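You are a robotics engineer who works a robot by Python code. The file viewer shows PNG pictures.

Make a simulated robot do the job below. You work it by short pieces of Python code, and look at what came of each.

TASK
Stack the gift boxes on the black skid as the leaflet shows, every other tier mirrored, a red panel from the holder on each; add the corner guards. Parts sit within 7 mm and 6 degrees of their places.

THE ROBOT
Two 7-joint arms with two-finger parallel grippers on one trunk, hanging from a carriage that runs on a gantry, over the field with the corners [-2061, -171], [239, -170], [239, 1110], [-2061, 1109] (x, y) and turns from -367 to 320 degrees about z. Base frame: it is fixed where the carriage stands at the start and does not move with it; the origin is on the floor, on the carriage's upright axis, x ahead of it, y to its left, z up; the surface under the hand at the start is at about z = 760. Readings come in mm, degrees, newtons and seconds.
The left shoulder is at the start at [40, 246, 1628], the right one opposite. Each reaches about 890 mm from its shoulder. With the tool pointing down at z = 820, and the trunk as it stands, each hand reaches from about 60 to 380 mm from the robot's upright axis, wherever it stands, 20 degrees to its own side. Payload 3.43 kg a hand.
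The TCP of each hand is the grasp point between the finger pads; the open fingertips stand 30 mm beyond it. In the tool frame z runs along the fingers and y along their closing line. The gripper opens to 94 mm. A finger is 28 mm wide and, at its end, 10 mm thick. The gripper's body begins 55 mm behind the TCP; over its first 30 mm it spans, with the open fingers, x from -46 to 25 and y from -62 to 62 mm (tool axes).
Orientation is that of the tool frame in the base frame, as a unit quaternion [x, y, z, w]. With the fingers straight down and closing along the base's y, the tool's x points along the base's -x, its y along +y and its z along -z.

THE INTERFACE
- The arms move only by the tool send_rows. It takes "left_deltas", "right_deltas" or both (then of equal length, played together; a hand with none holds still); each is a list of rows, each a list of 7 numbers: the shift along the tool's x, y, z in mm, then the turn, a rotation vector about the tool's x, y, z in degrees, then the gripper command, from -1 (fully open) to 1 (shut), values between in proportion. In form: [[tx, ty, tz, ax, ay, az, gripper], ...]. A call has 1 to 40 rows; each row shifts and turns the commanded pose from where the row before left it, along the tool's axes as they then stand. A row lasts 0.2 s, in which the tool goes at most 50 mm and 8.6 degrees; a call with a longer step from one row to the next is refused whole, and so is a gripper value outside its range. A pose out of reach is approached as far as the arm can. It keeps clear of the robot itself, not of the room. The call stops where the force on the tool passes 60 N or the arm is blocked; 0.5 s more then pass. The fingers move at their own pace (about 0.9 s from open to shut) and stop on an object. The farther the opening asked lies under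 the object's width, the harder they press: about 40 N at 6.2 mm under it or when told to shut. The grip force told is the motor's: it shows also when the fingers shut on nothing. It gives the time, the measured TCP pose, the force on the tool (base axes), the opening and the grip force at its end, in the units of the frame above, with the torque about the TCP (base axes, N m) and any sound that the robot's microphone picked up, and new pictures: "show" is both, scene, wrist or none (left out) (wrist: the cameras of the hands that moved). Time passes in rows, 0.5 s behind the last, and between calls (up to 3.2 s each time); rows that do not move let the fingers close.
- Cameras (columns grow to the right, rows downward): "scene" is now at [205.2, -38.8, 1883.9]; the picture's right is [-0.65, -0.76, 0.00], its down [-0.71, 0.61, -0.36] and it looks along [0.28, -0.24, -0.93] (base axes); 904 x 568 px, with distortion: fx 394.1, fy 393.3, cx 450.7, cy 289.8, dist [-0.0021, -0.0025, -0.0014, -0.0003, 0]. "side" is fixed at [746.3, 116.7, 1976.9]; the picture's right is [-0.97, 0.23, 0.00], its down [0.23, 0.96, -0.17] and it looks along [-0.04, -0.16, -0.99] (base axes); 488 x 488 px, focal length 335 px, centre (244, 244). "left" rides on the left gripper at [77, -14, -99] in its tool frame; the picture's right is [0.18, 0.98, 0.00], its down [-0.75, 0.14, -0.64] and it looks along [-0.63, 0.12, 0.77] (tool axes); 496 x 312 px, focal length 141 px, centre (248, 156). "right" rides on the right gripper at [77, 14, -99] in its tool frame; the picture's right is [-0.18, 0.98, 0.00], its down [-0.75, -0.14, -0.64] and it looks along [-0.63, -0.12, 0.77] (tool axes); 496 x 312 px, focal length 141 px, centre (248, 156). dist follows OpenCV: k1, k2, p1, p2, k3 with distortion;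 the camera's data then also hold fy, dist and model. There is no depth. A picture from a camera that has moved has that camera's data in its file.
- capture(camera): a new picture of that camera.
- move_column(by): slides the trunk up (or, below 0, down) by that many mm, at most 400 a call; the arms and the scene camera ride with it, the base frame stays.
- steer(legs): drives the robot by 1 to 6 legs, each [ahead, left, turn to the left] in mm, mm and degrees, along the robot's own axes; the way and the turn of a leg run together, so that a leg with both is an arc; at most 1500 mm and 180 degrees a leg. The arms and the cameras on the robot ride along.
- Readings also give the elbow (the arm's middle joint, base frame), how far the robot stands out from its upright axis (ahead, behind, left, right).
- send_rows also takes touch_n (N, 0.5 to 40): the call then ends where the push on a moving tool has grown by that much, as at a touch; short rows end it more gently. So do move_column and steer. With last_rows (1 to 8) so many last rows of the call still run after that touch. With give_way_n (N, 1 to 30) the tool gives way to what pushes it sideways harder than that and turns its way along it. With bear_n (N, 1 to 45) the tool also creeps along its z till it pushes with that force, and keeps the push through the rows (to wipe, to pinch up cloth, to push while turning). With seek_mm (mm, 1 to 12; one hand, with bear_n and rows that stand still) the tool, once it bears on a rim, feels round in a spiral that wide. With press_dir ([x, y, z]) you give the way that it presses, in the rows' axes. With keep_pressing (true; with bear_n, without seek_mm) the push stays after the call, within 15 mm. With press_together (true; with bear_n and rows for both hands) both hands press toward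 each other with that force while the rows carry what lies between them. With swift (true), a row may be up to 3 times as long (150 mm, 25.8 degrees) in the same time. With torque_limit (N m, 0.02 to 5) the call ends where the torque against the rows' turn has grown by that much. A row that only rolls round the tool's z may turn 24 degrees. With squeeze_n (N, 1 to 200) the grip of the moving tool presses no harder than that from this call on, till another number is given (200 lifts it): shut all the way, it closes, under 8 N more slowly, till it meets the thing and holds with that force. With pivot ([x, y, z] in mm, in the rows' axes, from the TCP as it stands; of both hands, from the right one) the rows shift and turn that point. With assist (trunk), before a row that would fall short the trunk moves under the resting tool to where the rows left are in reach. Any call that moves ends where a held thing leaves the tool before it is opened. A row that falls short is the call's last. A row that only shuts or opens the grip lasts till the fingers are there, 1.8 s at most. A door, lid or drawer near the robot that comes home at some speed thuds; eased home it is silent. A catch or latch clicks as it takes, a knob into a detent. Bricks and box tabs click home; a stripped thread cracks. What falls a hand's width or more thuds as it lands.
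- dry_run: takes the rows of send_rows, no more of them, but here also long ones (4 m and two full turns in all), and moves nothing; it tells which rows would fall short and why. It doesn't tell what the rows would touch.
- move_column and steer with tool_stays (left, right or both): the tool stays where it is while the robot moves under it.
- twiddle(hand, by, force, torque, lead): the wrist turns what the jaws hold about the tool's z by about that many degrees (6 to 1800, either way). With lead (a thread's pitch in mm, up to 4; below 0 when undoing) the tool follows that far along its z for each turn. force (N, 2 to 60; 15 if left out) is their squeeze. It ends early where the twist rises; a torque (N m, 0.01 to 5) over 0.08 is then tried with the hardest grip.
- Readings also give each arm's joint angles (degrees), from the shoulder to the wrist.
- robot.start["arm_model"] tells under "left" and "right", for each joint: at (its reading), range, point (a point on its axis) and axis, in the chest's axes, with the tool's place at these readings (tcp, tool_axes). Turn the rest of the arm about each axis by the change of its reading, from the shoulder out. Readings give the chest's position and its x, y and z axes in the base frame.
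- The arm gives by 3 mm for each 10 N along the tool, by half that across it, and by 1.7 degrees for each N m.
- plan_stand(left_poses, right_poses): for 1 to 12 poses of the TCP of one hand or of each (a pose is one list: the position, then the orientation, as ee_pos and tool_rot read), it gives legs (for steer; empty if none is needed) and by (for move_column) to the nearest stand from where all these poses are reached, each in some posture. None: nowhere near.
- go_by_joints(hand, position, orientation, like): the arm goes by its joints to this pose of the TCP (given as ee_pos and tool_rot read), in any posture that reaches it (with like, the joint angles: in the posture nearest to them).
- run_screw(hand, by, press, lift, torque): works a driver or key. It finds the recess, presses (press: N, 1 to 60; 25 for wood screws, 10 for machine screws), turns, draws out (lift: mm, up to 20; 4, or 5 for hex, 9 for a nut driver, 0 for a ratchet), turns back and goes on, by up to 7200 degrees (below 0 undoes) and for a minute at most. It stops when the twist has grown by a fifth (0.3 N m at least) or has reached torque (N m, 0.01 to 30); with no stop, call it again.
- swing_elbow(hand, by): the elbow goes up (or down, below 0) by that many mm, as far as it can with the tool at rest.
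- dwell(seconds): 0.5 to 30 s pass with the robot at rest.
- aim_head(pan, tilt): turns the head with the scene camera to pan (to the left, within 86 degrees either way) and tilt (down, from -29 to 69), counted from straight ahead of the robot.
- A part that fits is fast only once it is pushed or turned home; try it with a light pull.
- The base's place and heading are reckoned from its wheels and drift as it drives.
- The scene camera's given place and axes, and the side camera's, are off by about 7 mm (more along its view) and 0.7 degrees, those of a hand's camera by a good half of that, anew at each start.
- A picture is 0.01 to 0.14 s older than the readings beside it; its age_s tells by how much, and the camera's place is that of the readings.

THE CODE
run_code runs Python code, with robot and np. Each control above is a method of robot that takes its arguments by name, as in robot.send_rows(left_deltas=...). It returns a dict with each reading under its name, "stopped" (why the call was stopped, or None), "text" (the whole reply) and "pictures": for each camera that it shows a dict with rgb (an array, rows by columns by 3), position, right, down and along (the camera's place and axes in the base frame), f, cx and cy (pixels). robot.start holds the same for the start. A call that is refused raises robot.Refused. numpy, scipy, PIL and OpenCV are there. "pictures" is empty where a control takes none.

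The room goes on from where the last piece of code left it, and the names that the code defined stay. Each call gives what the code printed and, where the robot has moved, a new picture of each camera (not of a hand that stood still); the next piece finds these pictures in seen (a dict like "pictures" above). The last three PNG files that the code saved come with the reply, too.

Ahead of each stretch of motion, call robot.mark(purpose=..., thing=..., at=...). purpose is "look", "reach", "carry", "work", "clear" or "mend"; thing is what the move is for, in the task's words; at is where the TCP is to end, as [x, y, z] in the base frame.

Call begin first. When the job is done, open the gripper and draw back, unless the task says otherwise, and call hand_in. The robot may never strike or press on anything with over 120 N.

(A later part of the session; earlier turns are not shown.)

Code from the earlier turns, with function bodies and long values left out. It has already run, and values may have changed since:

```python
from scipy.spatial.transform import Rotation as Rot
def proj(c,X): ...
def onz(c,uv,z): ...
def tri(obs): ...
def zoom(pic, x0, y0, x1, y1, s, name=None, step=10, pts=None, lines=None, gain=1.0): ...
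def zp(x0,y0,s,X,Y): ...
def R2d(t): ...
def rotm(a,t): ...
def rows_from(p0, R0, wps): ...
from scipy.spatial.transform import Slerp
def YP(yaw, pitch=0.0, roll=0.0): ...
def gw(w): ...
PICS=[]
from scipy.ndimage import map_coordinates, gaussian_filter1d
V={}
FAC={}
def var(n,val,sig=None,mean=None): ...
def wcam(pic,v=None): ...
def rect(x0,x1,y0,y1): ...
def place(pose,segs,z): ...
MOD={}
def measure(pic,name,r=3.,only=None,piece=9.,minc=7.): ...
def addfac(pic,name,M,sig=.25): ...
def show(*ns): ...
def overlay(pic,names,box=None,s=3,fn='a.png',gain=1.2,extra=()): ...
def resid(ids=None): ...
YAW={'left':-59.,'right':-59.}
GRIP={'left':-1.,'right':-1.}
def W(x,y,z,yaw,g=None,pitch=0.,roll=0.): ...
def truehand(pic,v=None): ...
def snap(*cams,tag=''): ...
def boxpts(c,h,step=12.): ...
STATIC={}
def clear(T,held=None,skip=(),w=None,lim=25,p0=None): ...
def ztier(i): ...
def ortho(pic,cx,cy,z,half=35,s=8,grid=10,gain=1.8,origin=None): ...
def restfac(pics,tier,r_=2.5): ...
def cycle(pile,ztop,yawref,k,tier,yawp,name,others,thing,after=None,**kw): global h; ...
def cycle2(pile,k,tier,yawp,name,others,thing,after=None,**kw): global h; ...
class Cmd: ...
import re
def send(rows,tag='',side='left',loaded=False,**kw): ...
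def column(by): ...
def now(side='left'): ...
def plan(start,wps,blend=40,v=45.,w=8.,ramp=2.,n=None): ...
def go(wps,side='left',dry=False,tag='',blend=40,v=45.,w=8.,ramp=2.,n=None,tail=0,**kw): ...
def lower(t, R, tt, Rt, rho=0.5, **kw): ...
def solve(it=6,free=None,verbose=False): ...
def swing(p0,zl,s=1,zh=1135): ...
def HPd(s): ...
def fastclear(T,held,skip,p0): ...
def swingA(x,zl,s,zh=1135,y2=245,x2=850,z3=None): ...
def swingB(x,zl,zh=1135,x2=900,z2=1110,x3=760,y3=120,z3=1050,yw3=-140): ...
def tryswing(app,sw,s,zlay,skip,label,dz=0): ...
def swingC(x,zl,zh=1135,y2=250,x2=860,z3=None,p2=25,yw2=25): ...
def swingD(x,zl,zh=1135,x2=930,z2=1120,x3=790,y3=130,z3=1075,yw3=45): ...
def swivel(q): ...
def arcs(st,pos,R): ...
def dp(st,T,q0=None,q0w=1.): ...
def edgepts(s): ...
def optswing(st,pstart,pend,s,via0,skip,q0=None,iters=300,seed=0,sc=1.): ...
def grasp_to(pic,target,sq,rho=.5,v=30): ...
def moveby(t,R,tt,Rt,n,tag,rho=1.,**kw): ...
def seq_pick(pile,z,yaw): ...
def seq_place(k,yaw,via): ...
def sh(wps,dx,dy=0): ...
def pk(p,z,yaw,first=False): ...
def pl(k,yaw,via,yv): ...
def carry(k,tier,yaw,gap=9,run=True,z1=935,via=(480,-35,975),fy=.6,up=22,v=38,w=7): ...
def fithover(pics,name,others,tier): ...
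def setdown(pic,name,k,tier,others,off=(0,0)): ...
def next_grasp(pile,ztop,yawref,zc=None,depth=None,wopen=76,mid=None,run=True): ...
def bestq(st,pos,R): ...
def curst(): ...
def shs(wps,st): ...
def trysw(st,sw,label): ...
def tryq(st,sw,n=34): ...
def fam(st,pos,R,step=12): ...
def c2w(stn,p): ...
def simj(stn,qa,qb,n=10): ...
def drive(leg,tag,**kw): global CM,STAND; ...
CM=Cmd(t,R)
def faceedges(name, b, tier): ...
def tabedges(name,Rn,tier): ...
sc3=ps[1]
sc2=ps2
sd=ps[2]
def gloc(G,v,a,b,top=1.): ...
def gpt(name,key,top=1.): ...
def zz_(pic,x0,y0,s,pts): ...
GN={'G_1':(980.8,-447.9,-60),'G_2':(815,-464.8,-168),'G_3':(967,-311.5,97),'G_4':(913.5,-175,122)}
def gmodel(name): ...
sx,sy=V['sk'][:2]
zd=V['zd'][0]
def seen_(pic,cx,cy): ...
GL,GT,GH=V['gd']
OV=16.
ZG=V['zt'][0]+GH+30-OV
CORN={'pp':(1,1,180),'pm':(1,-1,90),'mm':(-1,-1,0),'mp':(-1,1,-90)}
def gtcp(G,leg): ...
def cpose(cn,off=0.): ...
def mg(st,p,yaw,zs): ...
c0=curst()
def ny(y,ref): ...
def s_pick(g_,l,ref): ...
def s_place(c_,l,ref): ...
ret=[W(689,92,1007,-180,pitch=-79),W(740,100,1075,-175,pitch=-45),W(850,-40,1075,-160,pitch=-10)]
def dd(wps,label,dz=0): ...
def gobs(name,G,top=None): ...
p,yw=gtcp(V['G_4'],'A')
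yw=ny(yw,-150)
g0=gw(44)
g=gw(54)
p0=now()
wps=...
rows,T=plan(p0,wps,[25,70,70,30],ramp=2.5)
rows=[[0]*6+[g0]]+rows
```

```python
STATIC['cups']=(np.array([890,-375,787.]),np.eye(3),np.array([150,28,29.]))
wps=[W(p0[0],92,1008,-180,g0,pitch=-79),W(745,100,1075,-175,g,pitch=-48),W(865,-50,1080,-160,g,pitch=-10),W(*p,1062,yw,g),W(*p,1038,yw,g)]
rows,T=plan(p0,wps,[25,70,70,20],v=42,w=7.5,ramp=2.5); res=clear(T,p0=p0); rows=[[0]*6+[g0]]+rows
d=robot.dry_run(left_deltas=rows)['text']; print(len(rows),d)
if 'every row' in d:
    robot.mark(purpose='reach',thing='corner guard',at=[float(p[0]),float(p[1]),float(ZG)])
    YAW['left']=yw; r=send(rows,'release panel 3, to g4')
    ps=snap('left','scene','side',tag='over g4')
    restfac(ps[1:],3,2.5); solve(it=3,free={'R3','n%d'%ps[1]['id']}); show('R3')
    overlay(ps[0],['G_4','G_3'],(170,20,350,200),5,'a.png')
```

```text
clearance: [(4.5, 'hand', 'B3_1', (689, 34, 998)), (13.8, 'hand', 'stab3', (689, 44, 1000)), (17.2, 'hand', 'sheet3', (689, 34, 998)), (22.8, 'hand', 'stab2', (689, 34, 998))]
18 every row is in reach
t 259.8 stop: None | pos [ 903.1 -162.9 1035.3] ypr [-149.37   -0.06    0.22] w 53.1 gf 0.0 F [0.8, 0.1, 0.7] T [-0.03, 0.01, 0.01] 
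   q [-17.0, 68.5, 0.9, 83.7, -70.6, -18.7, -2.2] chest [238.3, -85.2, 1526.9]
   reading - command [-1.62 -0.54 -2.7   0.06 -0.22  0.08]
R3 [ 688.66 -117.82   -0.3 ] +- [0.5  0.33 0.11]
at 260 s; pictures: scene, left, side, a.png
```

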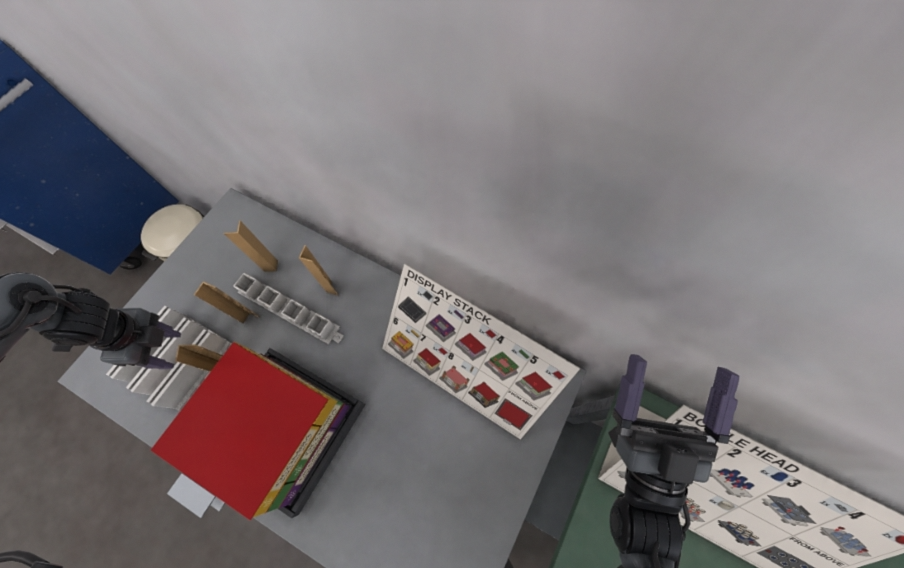

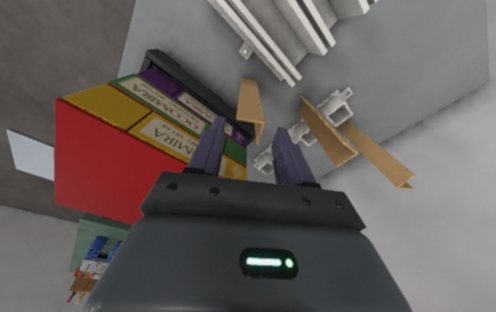

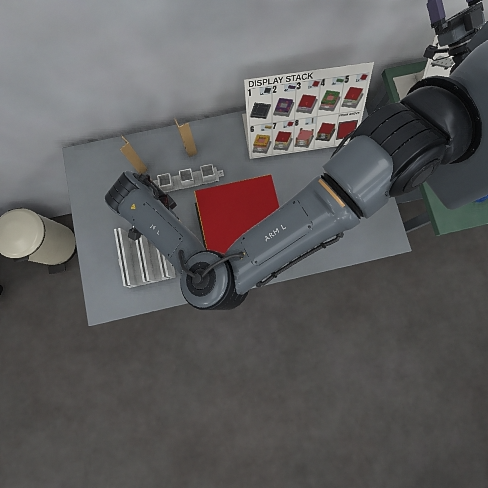

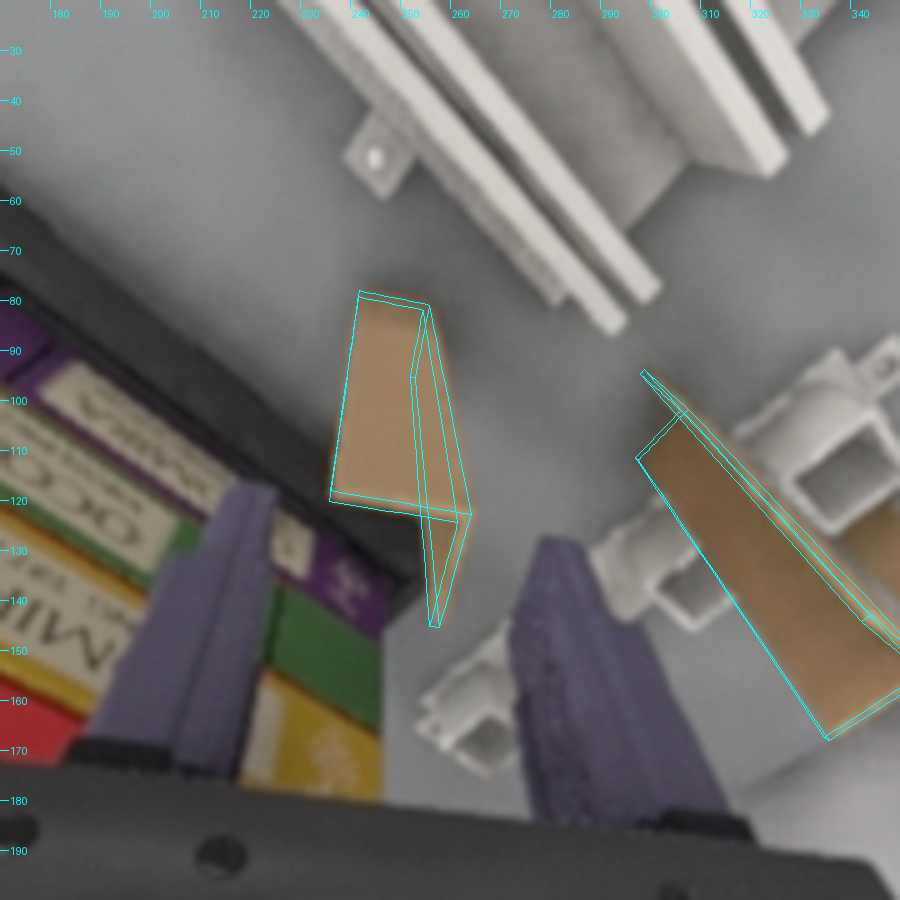

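```python
def hitbox(o,d,c,R,h):
    o2=(o-c)@R; d2=d@R; d2=np.where(np.abs(d2)<1e-12,1e-12,d2); t1=(-h-o2)/d2; t2=(h-o2)/d2; return np.maximum(np.minimum(t1,t2).max(-1),0)<np.maximum(t1,t2).min(-1)
def gframe(segs):
    O=segs[0,0]; a=segs[0,1]-O; b=segs[5,0]-O; u=O-segs[6,1]; return O,np.c_[a/np.linalg.norm(a),b/np.linalg.norm(b),u/np.linalg.norm(u)]
def silh(pic,name):
    segs=MOD[name][1](V); O,Rg=gframe(segs); o=wcam(pic)['position']; L,t,H_=V['gd']; out=[]
    bx=[(O+Rg@[L/2,t/2,-H_/2],np.array([L/2,t/2,H_/2])),(O+Rg@[t/2,L/2,-H_/2],np.array([t/2,L/2,H_/2]))]
    for i,(a,b) in enumerate(segs):
        if np.linalg.norm(b-a)<10: continue
        ok=0
        for u in (.25,.5,.75):
            m=a+(b-a)*u; nr=np.cross(b-a,m-o); nr/=np.linalg.norm(nr)
            hs=[any(hitbox(o,m+s_*.05*nr-o,c,Rg,hh) for c,hh in bx) for s_ in (1,-1)]; ok+=hs[0]!=hs[1]
        if ok==3: out.append(i)
    return out
def gfit(pics,names,rs=(2.5,1.5),free=(),sig=.25):
    for r_ in rs:
        for q in pics:
            for n_ in names: addfac(q,n_,measure(q,n_,r=r_,only=silh(q,n_),minc=12),sig=sig)
        solve(it=4,free=set(list(names)+list(free)+['n%d'%q['id'] for q in pics if q['cam']!='side']))
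print(silh(ps[0],'G_4'))
gfit(ps[:1],['G_4','G_3'],free=['gd','st3']); show('G_4','G_3','gd','st3','n%d'%ps[0]['id']); resid([ps[0]['id']]); print(truehand(ps[0])[0],CM.t)
```

```text
[5, 6, 7, 8, 12]
G_4 [ 916.09 -175.76  120.59] +- [0.15 0.12 0.19]
G_3 [ 969.92 -314.18   95.72] +- [0.31 0.37 0.72]
gd [ 34.8    2.77 220.59] +- [0.11 0.12 0.14]
st3 [ 1.24  1.11 -0.03] +- [0.05 0.18 0.02]
n146 [-0.19  0.08  0.87 -0.04 -0.04  0.  ] +- [0.25 0.33 0.39 0.06 0.06 0.06]
(146, 'G_4') 15 1.10; (146, 'G_3') 14 1.53; 
[ 903.46 -162.2  1035.5 ] [ 905.7  -161.68 1036.63]
at 260 s; pictures: none, as the robot has not moved
```

```python
GL,GT,GH=V['gd']; ZG=V['zt'][0]+GH+30-OV
p,yw=gtcp(V['G_4'],'A'); yw=ny(yw,-150); print(p,yw,ZG)
r=grasp_to(ps[0],W(*p,ZG,yw),28,v=18)
def heldguard(pic,name,leg,init=None):
    # outer top corner in the tool frame, and a small turn; leg = the leg between the fingers
    s_=1 if leg=='A' else -1
    var(name,[GT/2,s_*GL/2,30-OV,0,0,0],[3,.5,2,.6,1.,.8])
    if init is not None: V[name]=np.array(init,float)
    R0=np.c_[[0,-1,0],[-1,0,0],[0,0,-1]] if leg=='A' else np.c_[[-1,0,0],[0,1,0],[0,0,-1]]
    GR0[name]=R0
    def f(v):
        t,R=truehand(pic,v); h_=v[name]; Rg=R@Rot.from_rotvec(np.radians(h_[3:])).as_matrix()@R0; O=t+R@h_[:3]; L,t_,H_=v['gd']
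        P=np.array([(0,0,0),(L,0,0),(L,t_,0),(t_,t_,0),(t_,L,0),(0,L,0)]); Tp=P@Rg.T+O; Bt=Tp-Rg[:,2]*H_; nx=np.roll(np.arange(6),-1)
        return np.concatenate([np.stack([Tp,Tp[nx]],1),np.stack([Tp,Bt],1),np.stack([Bt,Bt[nx]],1)])
    MOD[name]=([name,'gd'],f,['edge']*18)
GR0={}
q=snap('left','scene',tag='grip g4'); heldguard(q[0],'hg4a','A')
overlay(q[0],['hg4a'],(200,50,310,190),7,'a.png'); zoom(q[0],200,50,310,190,7,'b.png',gain=1.2)
```

```text
[ 906.05 -161.48] -149.41129632033255 992.980823905584
t 262.1 stop: None | pos [ 907.1 -163.4  993.8] ypr [-149.37   -0.03    0.11] w 33.8 gf 26.4 F [0.3, -0.5, 0.6] T [0.05, 0.01, 0.03] 
   q [-10.7, 64.0, -5.7, 76.1, -66.8, -20.8, -8.6] chest [238.3, -85.2, 1526.9]
   reading - command [ 1.13 -1.47  0.25  0.03 -0.11  0.01]
at 262 s; pictures: scene, left, side, a.png, b.png
```

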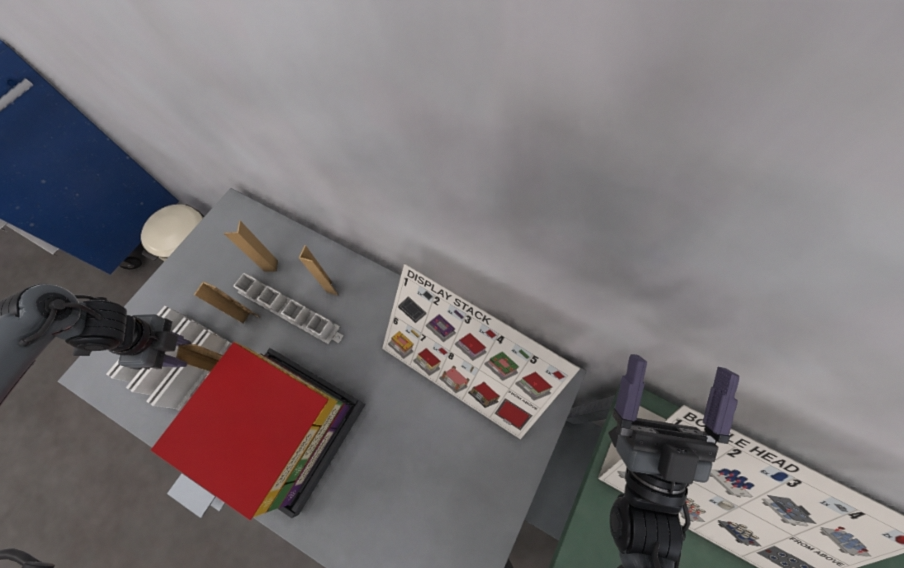

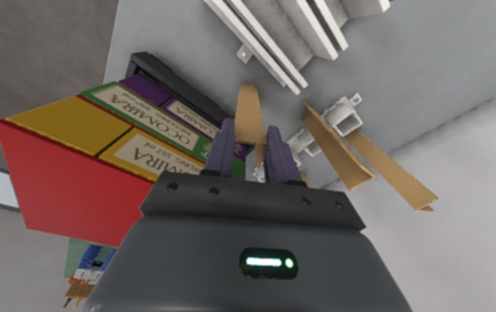

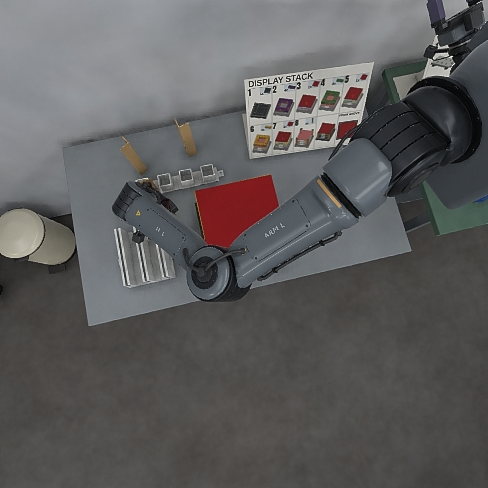

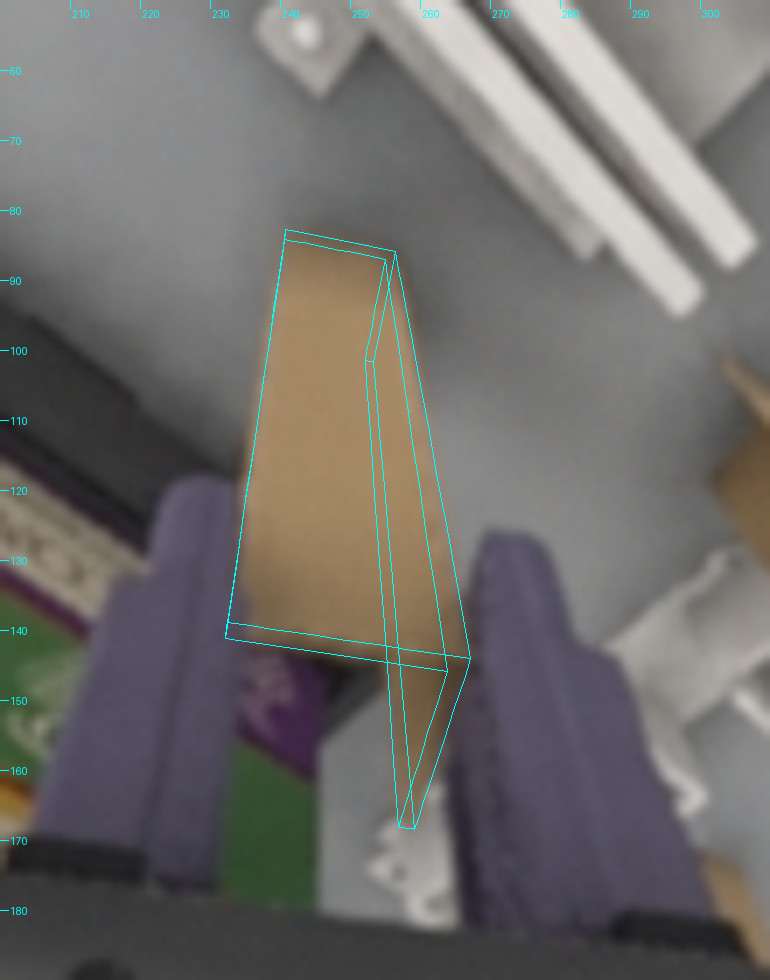

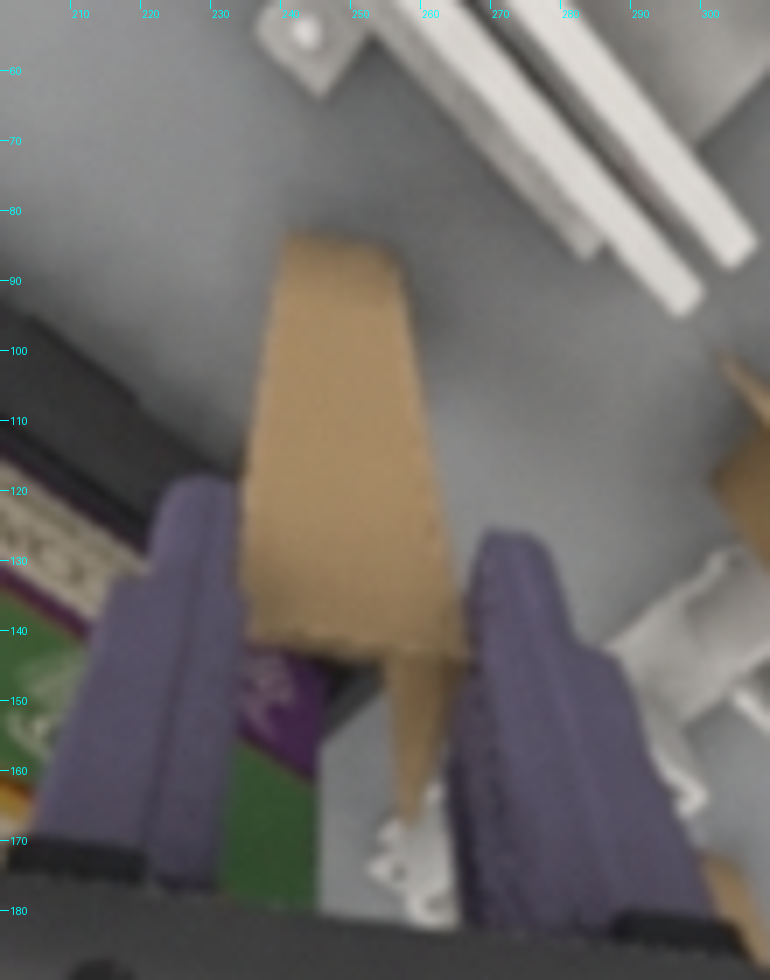

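```python
gfit(q[:1],['hg4a']); show('hg4a'); resid([q[0]['id']])
def HG(leg):
    s_=1 if leg=='A' else -1
    return np.vstack([boxpts(np.array([0,0,30-OV+GH/2]),np.array([GT/2,GL/2,GH/2]),7),boxpts(np.array([GT/2-GL/2,s_*(GL/2-GT/2),30-OV+GH/2]),np.array([GL/2,GT/2,GH/2]),7)])
ZB=30-OV+GH; ZH=V['zd'][0]+ZB+10
def gcarry(g_,leg,cn,yref,vias,run=True,lift=1072,v=34,w=6.5,off=4,bl=None):
    for k in 'ab': STATIC.pop(g_+k,None)
    p0=now(); p1,y1=gtcp(cpose(cn,24),leg); p2,_=gtcp(cpose(cn,off),leg); y1=ny(y1,yref)
    wps=([W(p0[0],p0[1],lift,p0[3])] if lift else [])+vias+[W(*p1,ZH+6,y1),W(*p2,ZH,y1)]; bl=bl or ([22] if lift else [])+[50]*len(vias)+[20]
    rows,T=plan(p0,wps,bl,v,w,3); k=2 if lift else 0; res=clear(T[k+1:],HG(leg),w=34,p0=T[k])
    rows2=rows+rows_from(T[-1][:3],YP(*T[-1][3:6]),[(np.r_[p2,1028],YP(y1),1),(np.r_[p2,1075],YP(y1),1)])
    d=robot.dry_run(left_deltas=rows2[:40])['text']; print(len(rows),d); ok='every row' in d and min([v_[0] for v_ in res.values()]+[99])>3
    if ok and run:
        robot.mark(purpose='carry',thing='corner guard',at=[*map(float,gtcp(cpose(cn),leg)[0]),1030.])
        ok=go(wps,blend=bl,v=v,w=w,ramp=3,tag='carry '+g_)['stopped'] is None
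    return ok
if gcarry('G_4','A','pm',-180,[W(875,-235,1072,-172)]):
    ps=snap('left','scene','side',tag='hover g4')
    heldguard(ps[0],'hg4b','A',V['hg4a']); zoom(ps[0],190,40,320,170,8,'b.png',gain=1.6)
```

```text
hg4a [ 2.62 16.92 13.18  0.02 -0.65 -0.15] +- [0.93 0.35 1.93 0.18 0.33 0.79]
(149, 'hg4a') 8 0.62; 
   clearance: [(6.4, 'held', 'sheet2', (817, -232, 1061)), (6.9, 'held', 'B2_3', (817, -232, 1061)), (7.0, 'held', 'sheet1', (817, -232, 1061)), (7.6, 'held', 'B1_0', (817, -232, 1061)), (7.8, 'held', 'B3_0', (817, -232, 1061)), (9.3, 'held', 'sheet3', (817, -232, 1061)), (10.0, 'held', 'skid', (817, -232, 1061))]
11 every row is in reach
t 264.6 stop: None | pos [ 816.6 -234.3 1062.1] ypr [-179.89   -0.34   -0.  ] w 33.8 gf 27.1 F [0.0, -0.3, -0.6] T [0.03, -0.01, -0.02] 
   q [4.0, 73.5, -25.0, 99.5, -71.8, -19.5, -9.3] chest [238.3, -85.2, 1526.2]
   reading - command [-0.21 -0.64  0.48 -0.34  0.    0.11]
at 265 s; pictures: scene, left, side, b.png
```

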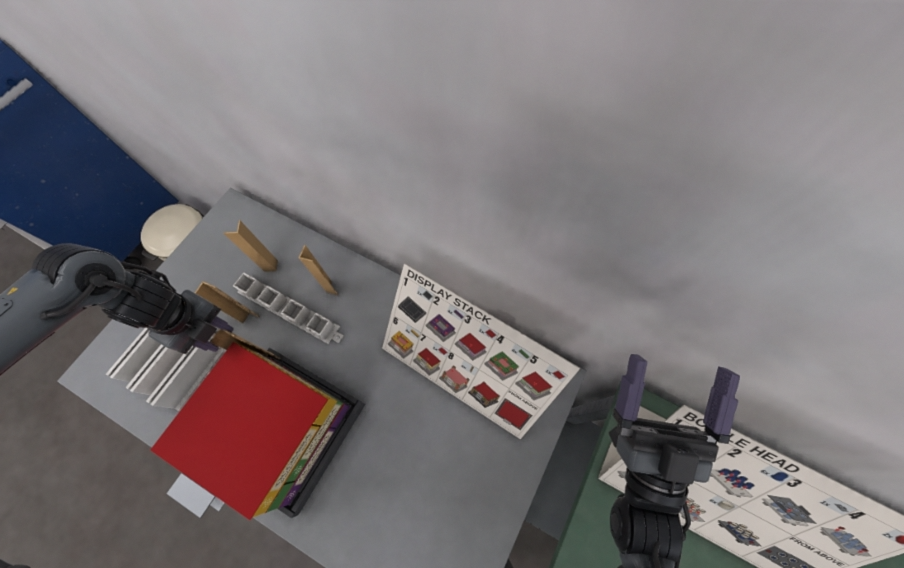

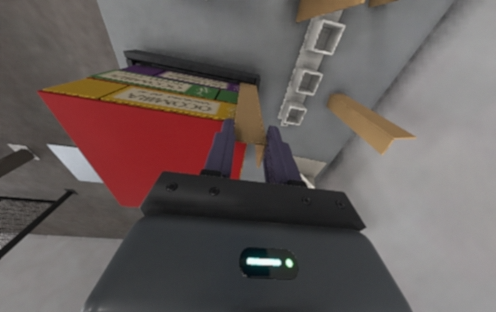

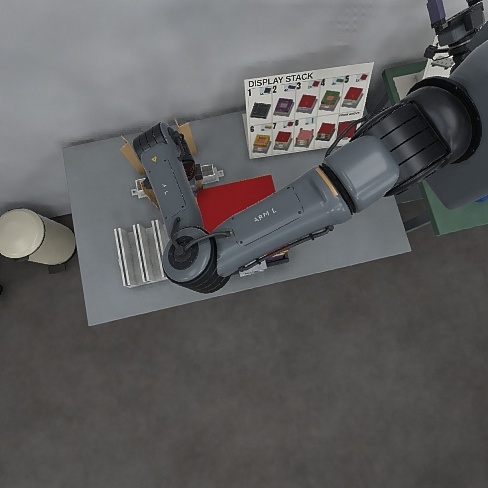

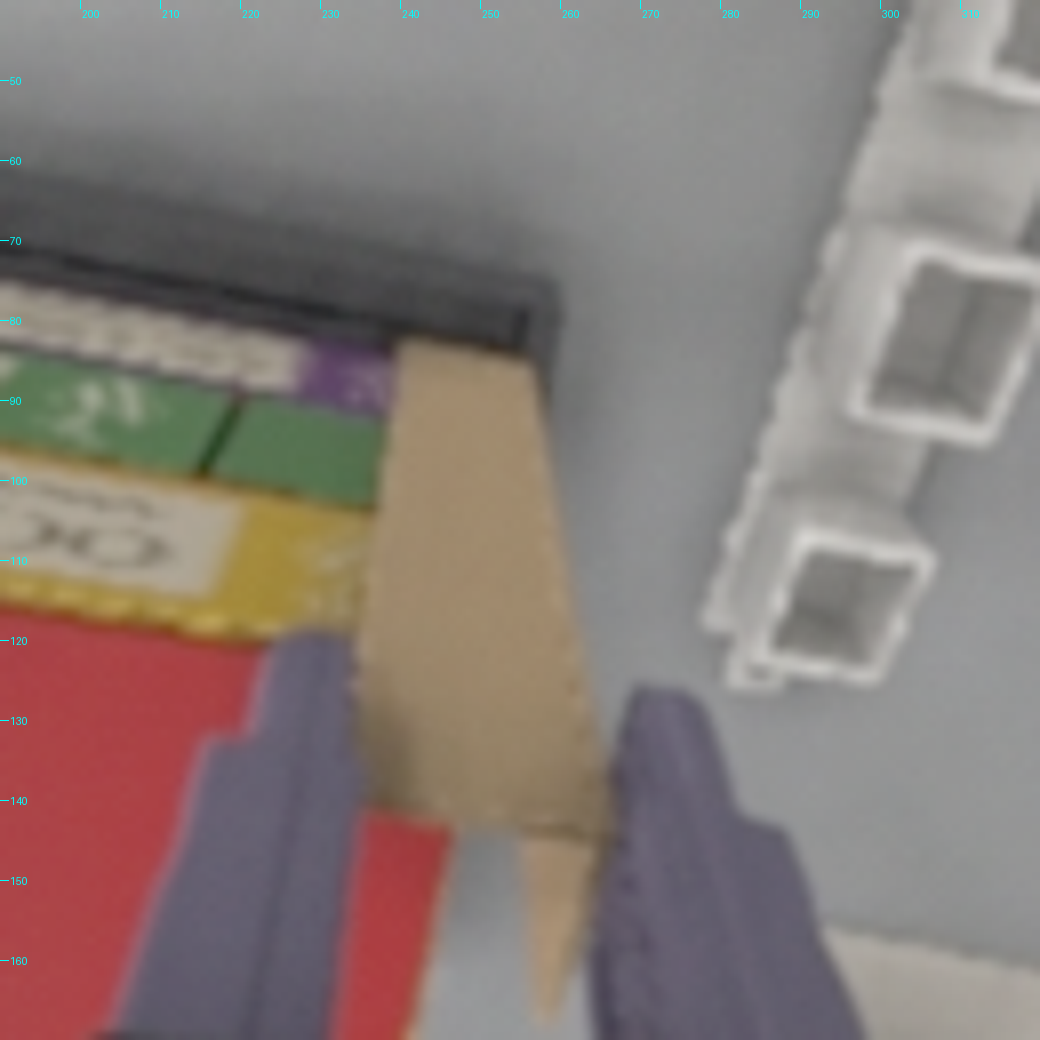

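```python
var('rim',[139.7,765.,128.6],[1,6,1])
def rimmodel():
    def f(v):
        a,zb,c=v['rim']; S_=[]
        for hh,z in ((a,v['zd'][0]),(a,zb)): S_+=list(place(v['sk'],rect(-hh,hh,-hh,hh),z))
        return np.array(S_)
    MOD['rim']=(['sk','rim','zd'],f,['edge']*8)
rimmodel(); print(MOD['rim'][1](V)[:4].round())
def gsegs(pic,name): return sorted(set(silh(pic,name))|({2} if GR0[name][0,0]==0 else {3}))
def hfit(pic,name,rs=(2.5,1.5),free=()):
    for r_ in rs:
        addfac(pic,name,measure(pic,name,r=r_,only=gsegs(pic,name),minc=10,piece=6)); solve(it=4,free={name,*free})
    M=measure(pic,name,r=1.5,only=gsegs(pic,name),minc=10,piece=6); print('   edges',{int(i):int((M[:,0]==i).sum()) for i in set(M[:,0])})
hfit(ps[0],'hg4b'); show('hg4b'); resid([ps[0]['id']])
restfac(ps[:1],3,3); solve(it=3,free={'n%d'%ps[0]['id']}); show('n%d'%ps[0]['id']); resid([ps[0]['id']])
overlay(ps[0],['hg4b','rim','R3@%d'%ps[0]['id']],(110,35,290,170),7,'a.png',gain=1.8)
S_=MOD['hg4b'][1](V); print((S_[12:18,0]-[sx,sy,zd]).round(1))
ortho(ps[0],sx+115,sy-110,zd,half=45,s=10,gain=2.4).save('b.png')
```

```text
[[[ 550. -260.  817.]
  [ 829. -260.  817.]]

 [[ 829. -260.  817.]
  [ 829.   19.  817.]]

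 [[ 829.   19.  817.]
  [ 550.   20.  817.]]

 [[ 550.   20.  817.]
  [ 550. -260.  817.]]]
   edges {2: 4, 12: 2, 6: 7, 7: 5}
hg4b [ 2.7  16.6  12.3   0.01 -0.09  0.07] +- [0.06 0.24 0.22 0.13 0.09 0.18]
(151, 'hg4b') 18 0.59; 
n151 [0.22 0.04 0.06 0.01 0.03 0.02] +- [0.32 0.28 0.32 0.06 0.06 0.06]
(151, 'hg4b') 18 0.59; (151, 'R3@151') 26 0.55; 
[[ 130.  -131.7   12.5]
 [ 130.   -96.9   12.3]
 [ 127.2  -96.9   12.3]
 [ 127.2 -128.9   12.5]
 [  95.2 -128.9   12.5]
 [  95.2 -131.6   12.6]]
at 265 s; pictures: a.png, b.png
```

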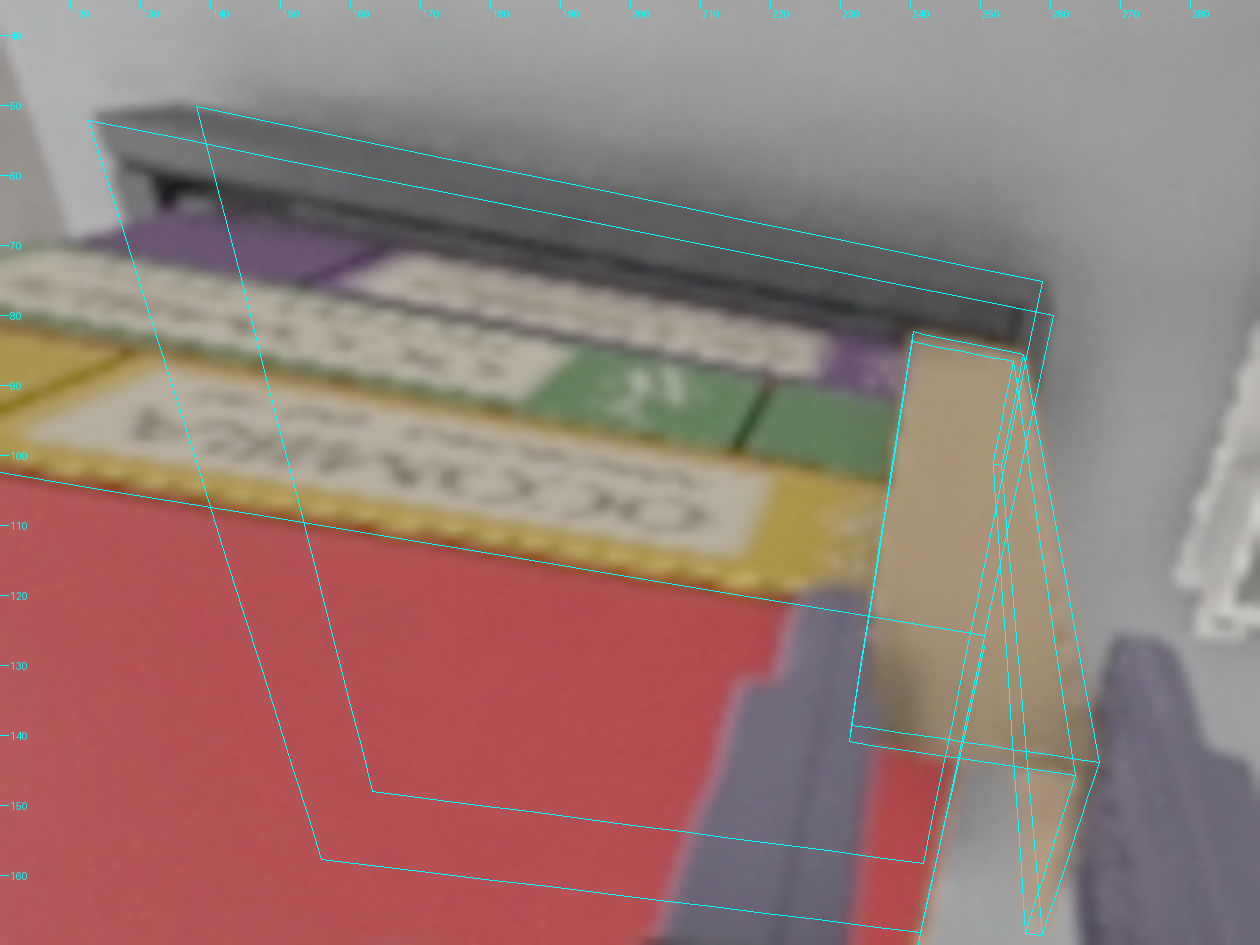

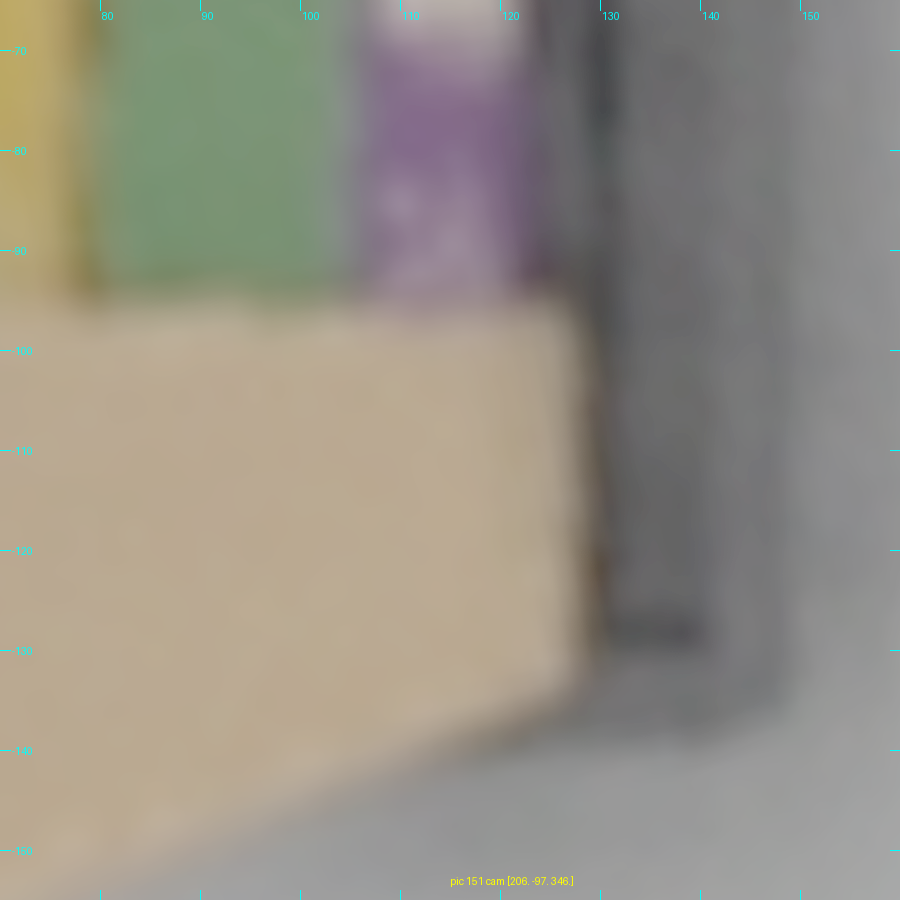

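```python
def groovemodel():
    def f(v):
        c=128.5; S_=[]
        for k in range(4):
            Rk=R2d(90*k); S_.append([Rk@[c,-88],Rk@[c,88]])
        for k in range(4):
            Rk=R2d(90*k); S_.append([Rk@[130.5,-c],Rk@[141.5,-c]])
        S_=np.array(S_)@R2d(v['sk'][2]).T+v['sk'][:2]; return np.concatenate([S_,np.full((8,2,1),v['zd'][0]-1.)],2)
    MOD['groove']=(['sk','zd'],f,['ridge']*8)
groovemodel()
def prof(pic,P,d,n,ln,half=9,step=.25):
    # brightness across a line through P along d (world), offsets along n
    c=wcam(pic); off=np.arange(-half,half+.01,step); X=P+off[:,None,None]*np.array(n,float)+np.linspace(-ln/2,ln/2,25)[None,:,None]*np.array(d,float)
    uv=proj(c,X.reshape(-1,3))-.5; im=pic['rgb'].astype(float).mean(2); return off,map_coordinates(im,[uv[:,1],uv[:,0]],order=3).reshape(len(off),25).mean(1)
def darkat(pic,P,d,n,ln,r=3.):
    off,pr=prof(pic,P,d,n,ln,half=12); g_=gaussian_filter1d(pr,5,order=2); w_=np.nonzero(np.abs(off)<=r)[0]; j=w_[g_[w_].argmax()]
    return off[j]+.25*.5*(g_[j-1]-g_[j+1])/(g_[j-1]-2*g_[j]+g_[j+1]),g_[j]*25
def edgeat(pic,P,d,n,ln,r=3.):
    off,pr=prof(pic,P,d,n,ln,half=12); g_=np.abs(gaussian_filter1d(pr,3,order=1)); w_=np.nonzero(np.abs(off)<=r)[0]; j=w_[g_[w_].argmax()]
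    return off[j]+.25*.5*(g_[j-1]-g_[j+1])/(g_[j-1]-2*g_[j]+g_[j+1]),g_[j]*4
q=ps[0]; Z=zd-1
for y_ in (60,20,-20,-50,-75): print('groove x at y',y_,np.round(darkat(q,np.array([sx+128.5,sy+y_,Z]),(0,1,0),(1,0,0),24),2),'rim top edge',np.round(edgeat(q,np.array([sx+140,sy+y_,zd]),(0,1,0),(1,0,0),24),2))
print('corner groove y',np.round(darkat(q,np.array([sx+135.5,sy-128.5,Z]),(1,0,0),(0,1,0),6),2),'rim -y edge',np.round(edgeat(q,np.array([sx+130,sy-140,zd]),(1,0,0),(0,1,0),14),2),'rim +y edge',np.round(edgeat(q,np.array([sx+132,sy+140,zd]),(1,0,0),(0,1,0),10),2))
print('guard foot edge',np.round(edgeat(q,(S_[12,0]+S_[12,1])/2,(0,1,0),(1,0,0),22),2))
# the same lines in earlier, closer pictures
for i,P,d,n in ((92,(-128.5,-60),(0,1,0),(-1,0,0)),(92,(-128.5,0),(0,1,0),(-1,0,0)),(105,(-128.5,60),(0,1,0),(-1,0,0)),(146,(128.5,60),(0,1,0),(1,0,0)),(149,(128.5,60),(0,1,0),(1,0,0)),(31,(60,128.5),(1,0,0),(0,1,0)),(31,(128.5,135),(0,1,0),(1,0,0))):
    P3=np.array([sx+P[0],sy+P[1],Z]); print(i,P,np.round(darkat(PICS[i],P3,d,n,20 if abs(P[1])<130 else 6),2),np.round(edgeat(PICS[i],P3+11.5*np.array(n)+[0,0,1],d,n,20 if abs(P[1])<130 else 6),2),(wcam(PICS[i])['position']-[sx,sy,zd]).round())
```

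```text
groove x at y 60 [1.63 5.55] rim top edge [-0.47  0.4 ]
groove x at y 20 [1.65 4.84] rim top edge [2.28 1.67]
groove x at y -20 [1.52 4.62] rim top edge [0.69 0.97]
groove x at y -50 [1.66 4.08] rim top edge [1.68 1.87]
groove x at y -75 [1.67 3.89] rim top edge [1.91 2.02]
corner groove y [-0.03  3.61] rim -y edge [0.01 7.39] rim +y edge [-2.96 14.12]
guard foot edge [ 0.19 14.9 ]
92 (-128.5, -60) [-1.44  6.55] [-1.61  0.31] [-291. -210.  224.]
92 (-128.5, 0) [-1.45  5.16] [-0.3   1.41] [-291. -210.  224.]
105 (-128.5, 60) [-1.27 10.44] [-1.15  1.79] [-193. -102.  325.]
146 (128.5, 60) [0.14 3.02] [2.2  0.69] [273.  11. 320.]
149 (128.5, 60) [0.49 3.86] [2.17 1.18] [277.  12. 279.]
31 (60, 128.5) [ 0.01 18.45] [-0.01 22.09] [-107.  110.  214.]
31 (128.5, 135) [1.09 7.76] [-0.4  20.35] [-107.  110.  214.]
at 265 s; pictures: none, as the robot has not moved
```

```python
def ginsert(pic,name,cn,shift,enter=1.2,zend=1030.2,touch=5,tag='insert'):
    a,b,ph=CORN[cn]; t,R=truehand(pic); S_=MOD[name][1](V); O,Rg=gframe(S_); foot=S_[12,0]
    Rt_g=rotm((0,0,1),np.radians(ph+V['sk'][2])); Dr=Rt_g@Rg.T; Rt=Dr@R; print('   turn',np.degrees(Rot.from_matrix(Dr).as_rotvec()).round(2))
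    def at(off,z): 
        f_=np.r_[cpose(cn,off)[:2]+shift,zd+z]; return f_+Dr@(t-foot)
    h0=foot[2]-zd; zlast=zend-at(0,0)[2]; g=GRIP['left']; t2=t*.5+CM.t*.5; t2[2]=t[2]; lag=t-t2; sl=Slerp([0,1],Rot.from_matrix([R,Rt])); wps=[]
    for u in (.3,.75,1.): wps.append((t+(at(enter,4.5)-t)*np.array([u,u,u*u]),sl([u]).as_matrix()[0],g))
    for z in (2.5,.5,-1.5,-3.5): wps.append((at(enter,z),Rt,g))
    zs=np.linspace(-3.5,zlast,6)[1:]
    for k,z in enumerate(zs): wps.append((at(enter*max(0,1-(k+1)/2),z),Rt,g))
    print('   shift',(at(enter,0)-t)[:2].round(1),'foot height',round(h0,1),'end depth',round(zlast,1),'entry z',round(at(0,0)[2],1),'lag',lag.round(1))
    r=send(rows_from(t2,R,wps),tag,touch_n=touch); return r
robot.mark(purpose='carry',thing='corner guard',at=[*map(float,gtcp(cpose('pm'),'A')[0]),1030.])
r=ginsert(ps[0],'hg4b','pm',np.array([1.4,0.]))
q=snap('left','scene',tag='g4 in'); heldguard(q[0],'hg4c','A',V['hg4b']); hfit(q[0],'hg4c'); show('hg4c')
overlay(q[0],['hg4c'],(190,40,320,170),8,'a.png',gain=1.6); print((MOD['hg4c'][1](V)[[0,12],0]-[sx,sy,zd]).round(1))
```

```text
turn [ 0.33 -0.14  0.03]
   shift [-1.9  3. ] foot height 12.5 end depth -19.7 entry z 1049.9 lag [-0.4 -0.5  0. ]
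t 267.4 stop: None | pos [ 813.1 -229.9 1032.2] ypr [-179.89    0.11    0.23] w 33.8 gf 26.6 F [0.6, 0.1, 0.9] T [0.08, 0.02, -0.01] 
   q [3.5, 70.3, -27.2, 96.0, -68.6, -22.2, -12.6] chest [238.3, -85.2, 1526.2]
   reading - command [-0.21 -0.07  2.47 -0.17 -0.1   0.07]
   edges {2: 4, 12: 2, 6: 7, 7: 5}
hg4c [ 3.03 16.84 11.78  0.01 -0.89 -0.69] +- [0.6  0.28 0.95 0.15 0.16 0.7 ]
[[ 127.3 -125.3  202.3]
 [ 124.9 -124.9  -18.3]]
at 267 s; pictures: scene, left, side, a.png
```

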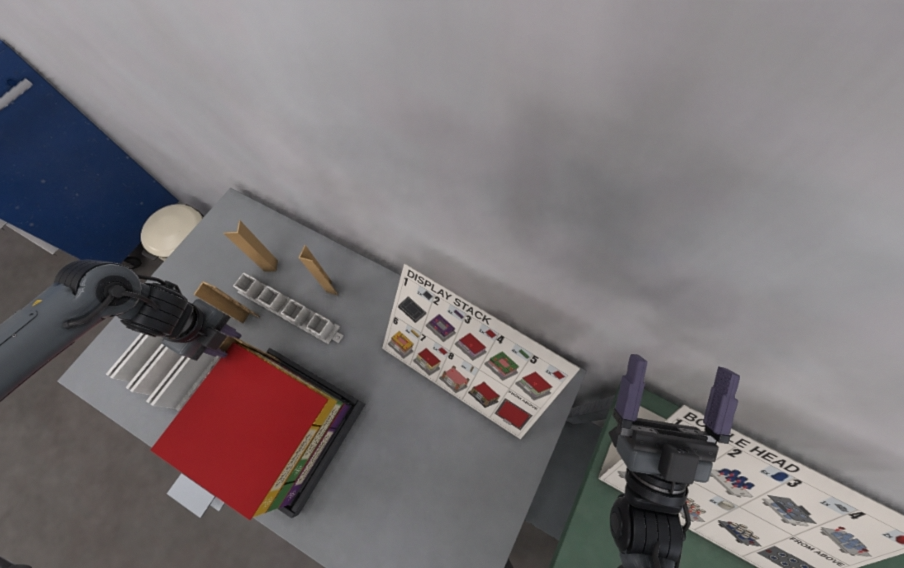

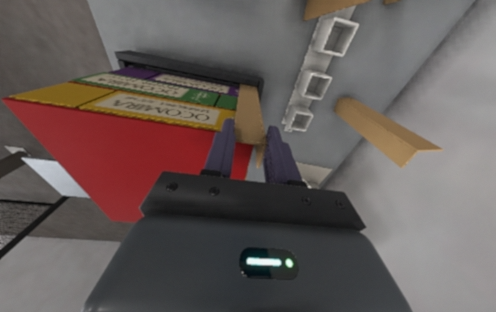

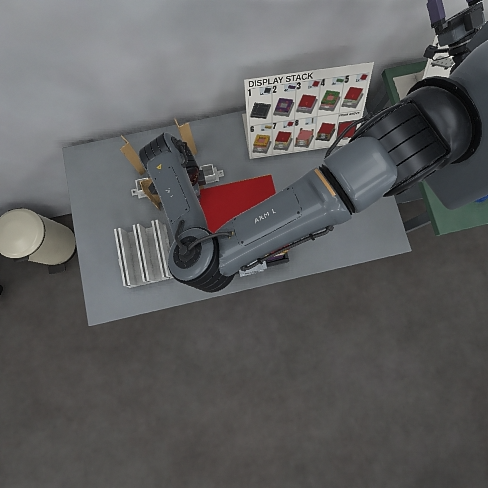

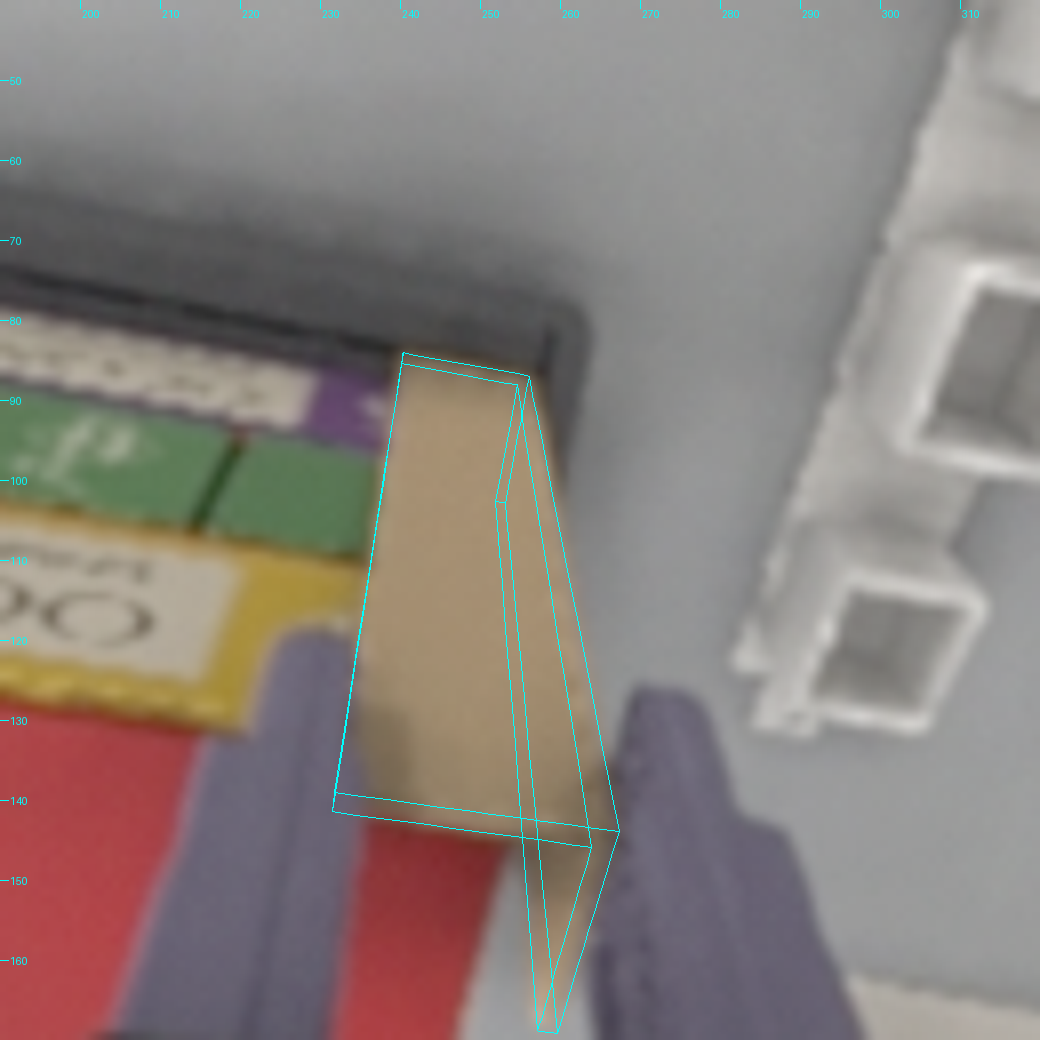

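```python
FAC.pop((q[0]['id'],'hg4c'),None)
robot.mark(purpose='clear',thing='corner guard',at=[float(a) for a in CM.t])
r=send([[0]*6+[gw(54)]],'open g4')
q=snap('left','scene','side',tag='g4 released')
def seated(name,cn):
    # outer corner at the deck (x,y), turn, height of the top, lean about x and y
    c_=cpose(cn); var(name,[c_[0],c_[1],c_[2],ztier(3)+V['tp'][0],0,0],[1.2,1.2,2,20,1.5,1.5])
    def f(v):
        x,y,ph,zt_,rx,ry=v[name]; L,t_,H_=v['gd']; Rg=Rot.from_rotvec(np.radians([rx,ry,0])).as_matrix()@rotm((0,0,1),np.radians(ph)); D=np.array([x,y,v['zd'][0]]); O=D+Rg[:,2]*(zt_-D[2])
        P=np.array([(0,0,0),(L,0,0),(L,t_,0),(t_,t_,0),(t_,L,0),(0,L,0)]); Tp=P@Rg.T+O; Bt=Tp-Rg[:,2]*(zt_-D[2]); nx=np.roll(np.arange(6),-1)
        return np.concatenate([np.stack([Tp,Tp[nx]],1),np.stack([Tp,Bt],1),np.stack([Bt,Bt[nx]],1)])
    MOD[name]=([name,'gd','zd'],f,['edge']*18)
seated('S_pm','pm'); restfac(q[:1],3,3); solve(it=3,free={'n%d'%q[0]['id']})
overlay(q[0],['S_pm','R3@%d'%q[0]['id']],(190,50,320,180),8,'a.png',gain=1.6); zoom(q[0],190,50,320,180,8,'b.png',gain=1.6); overlay(q[1],['S_pm'],(190,310,300,390),9,'c.png',gain=1.4)
```

```text
t 268.1 stop: None | pos [ 813.  -229.6 1030.2] ypr [-179.89    0.11    0.23] w 53.6 gf 0.1 F [0.2, -0.3, 1.1] T [-0.03, 0.02, 0.01] 
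   q [3.2, 70.5, -27.2, 96.2, -68.5, -22.1, -12.5] chest [238.3, -85.2, 1526.2]
   reading - command [-0.3   0.24 -0.08 -0.14 -0.09  0.07]
at 268 s; pictures: scene, left, side, a.png, b.png, c.png
```

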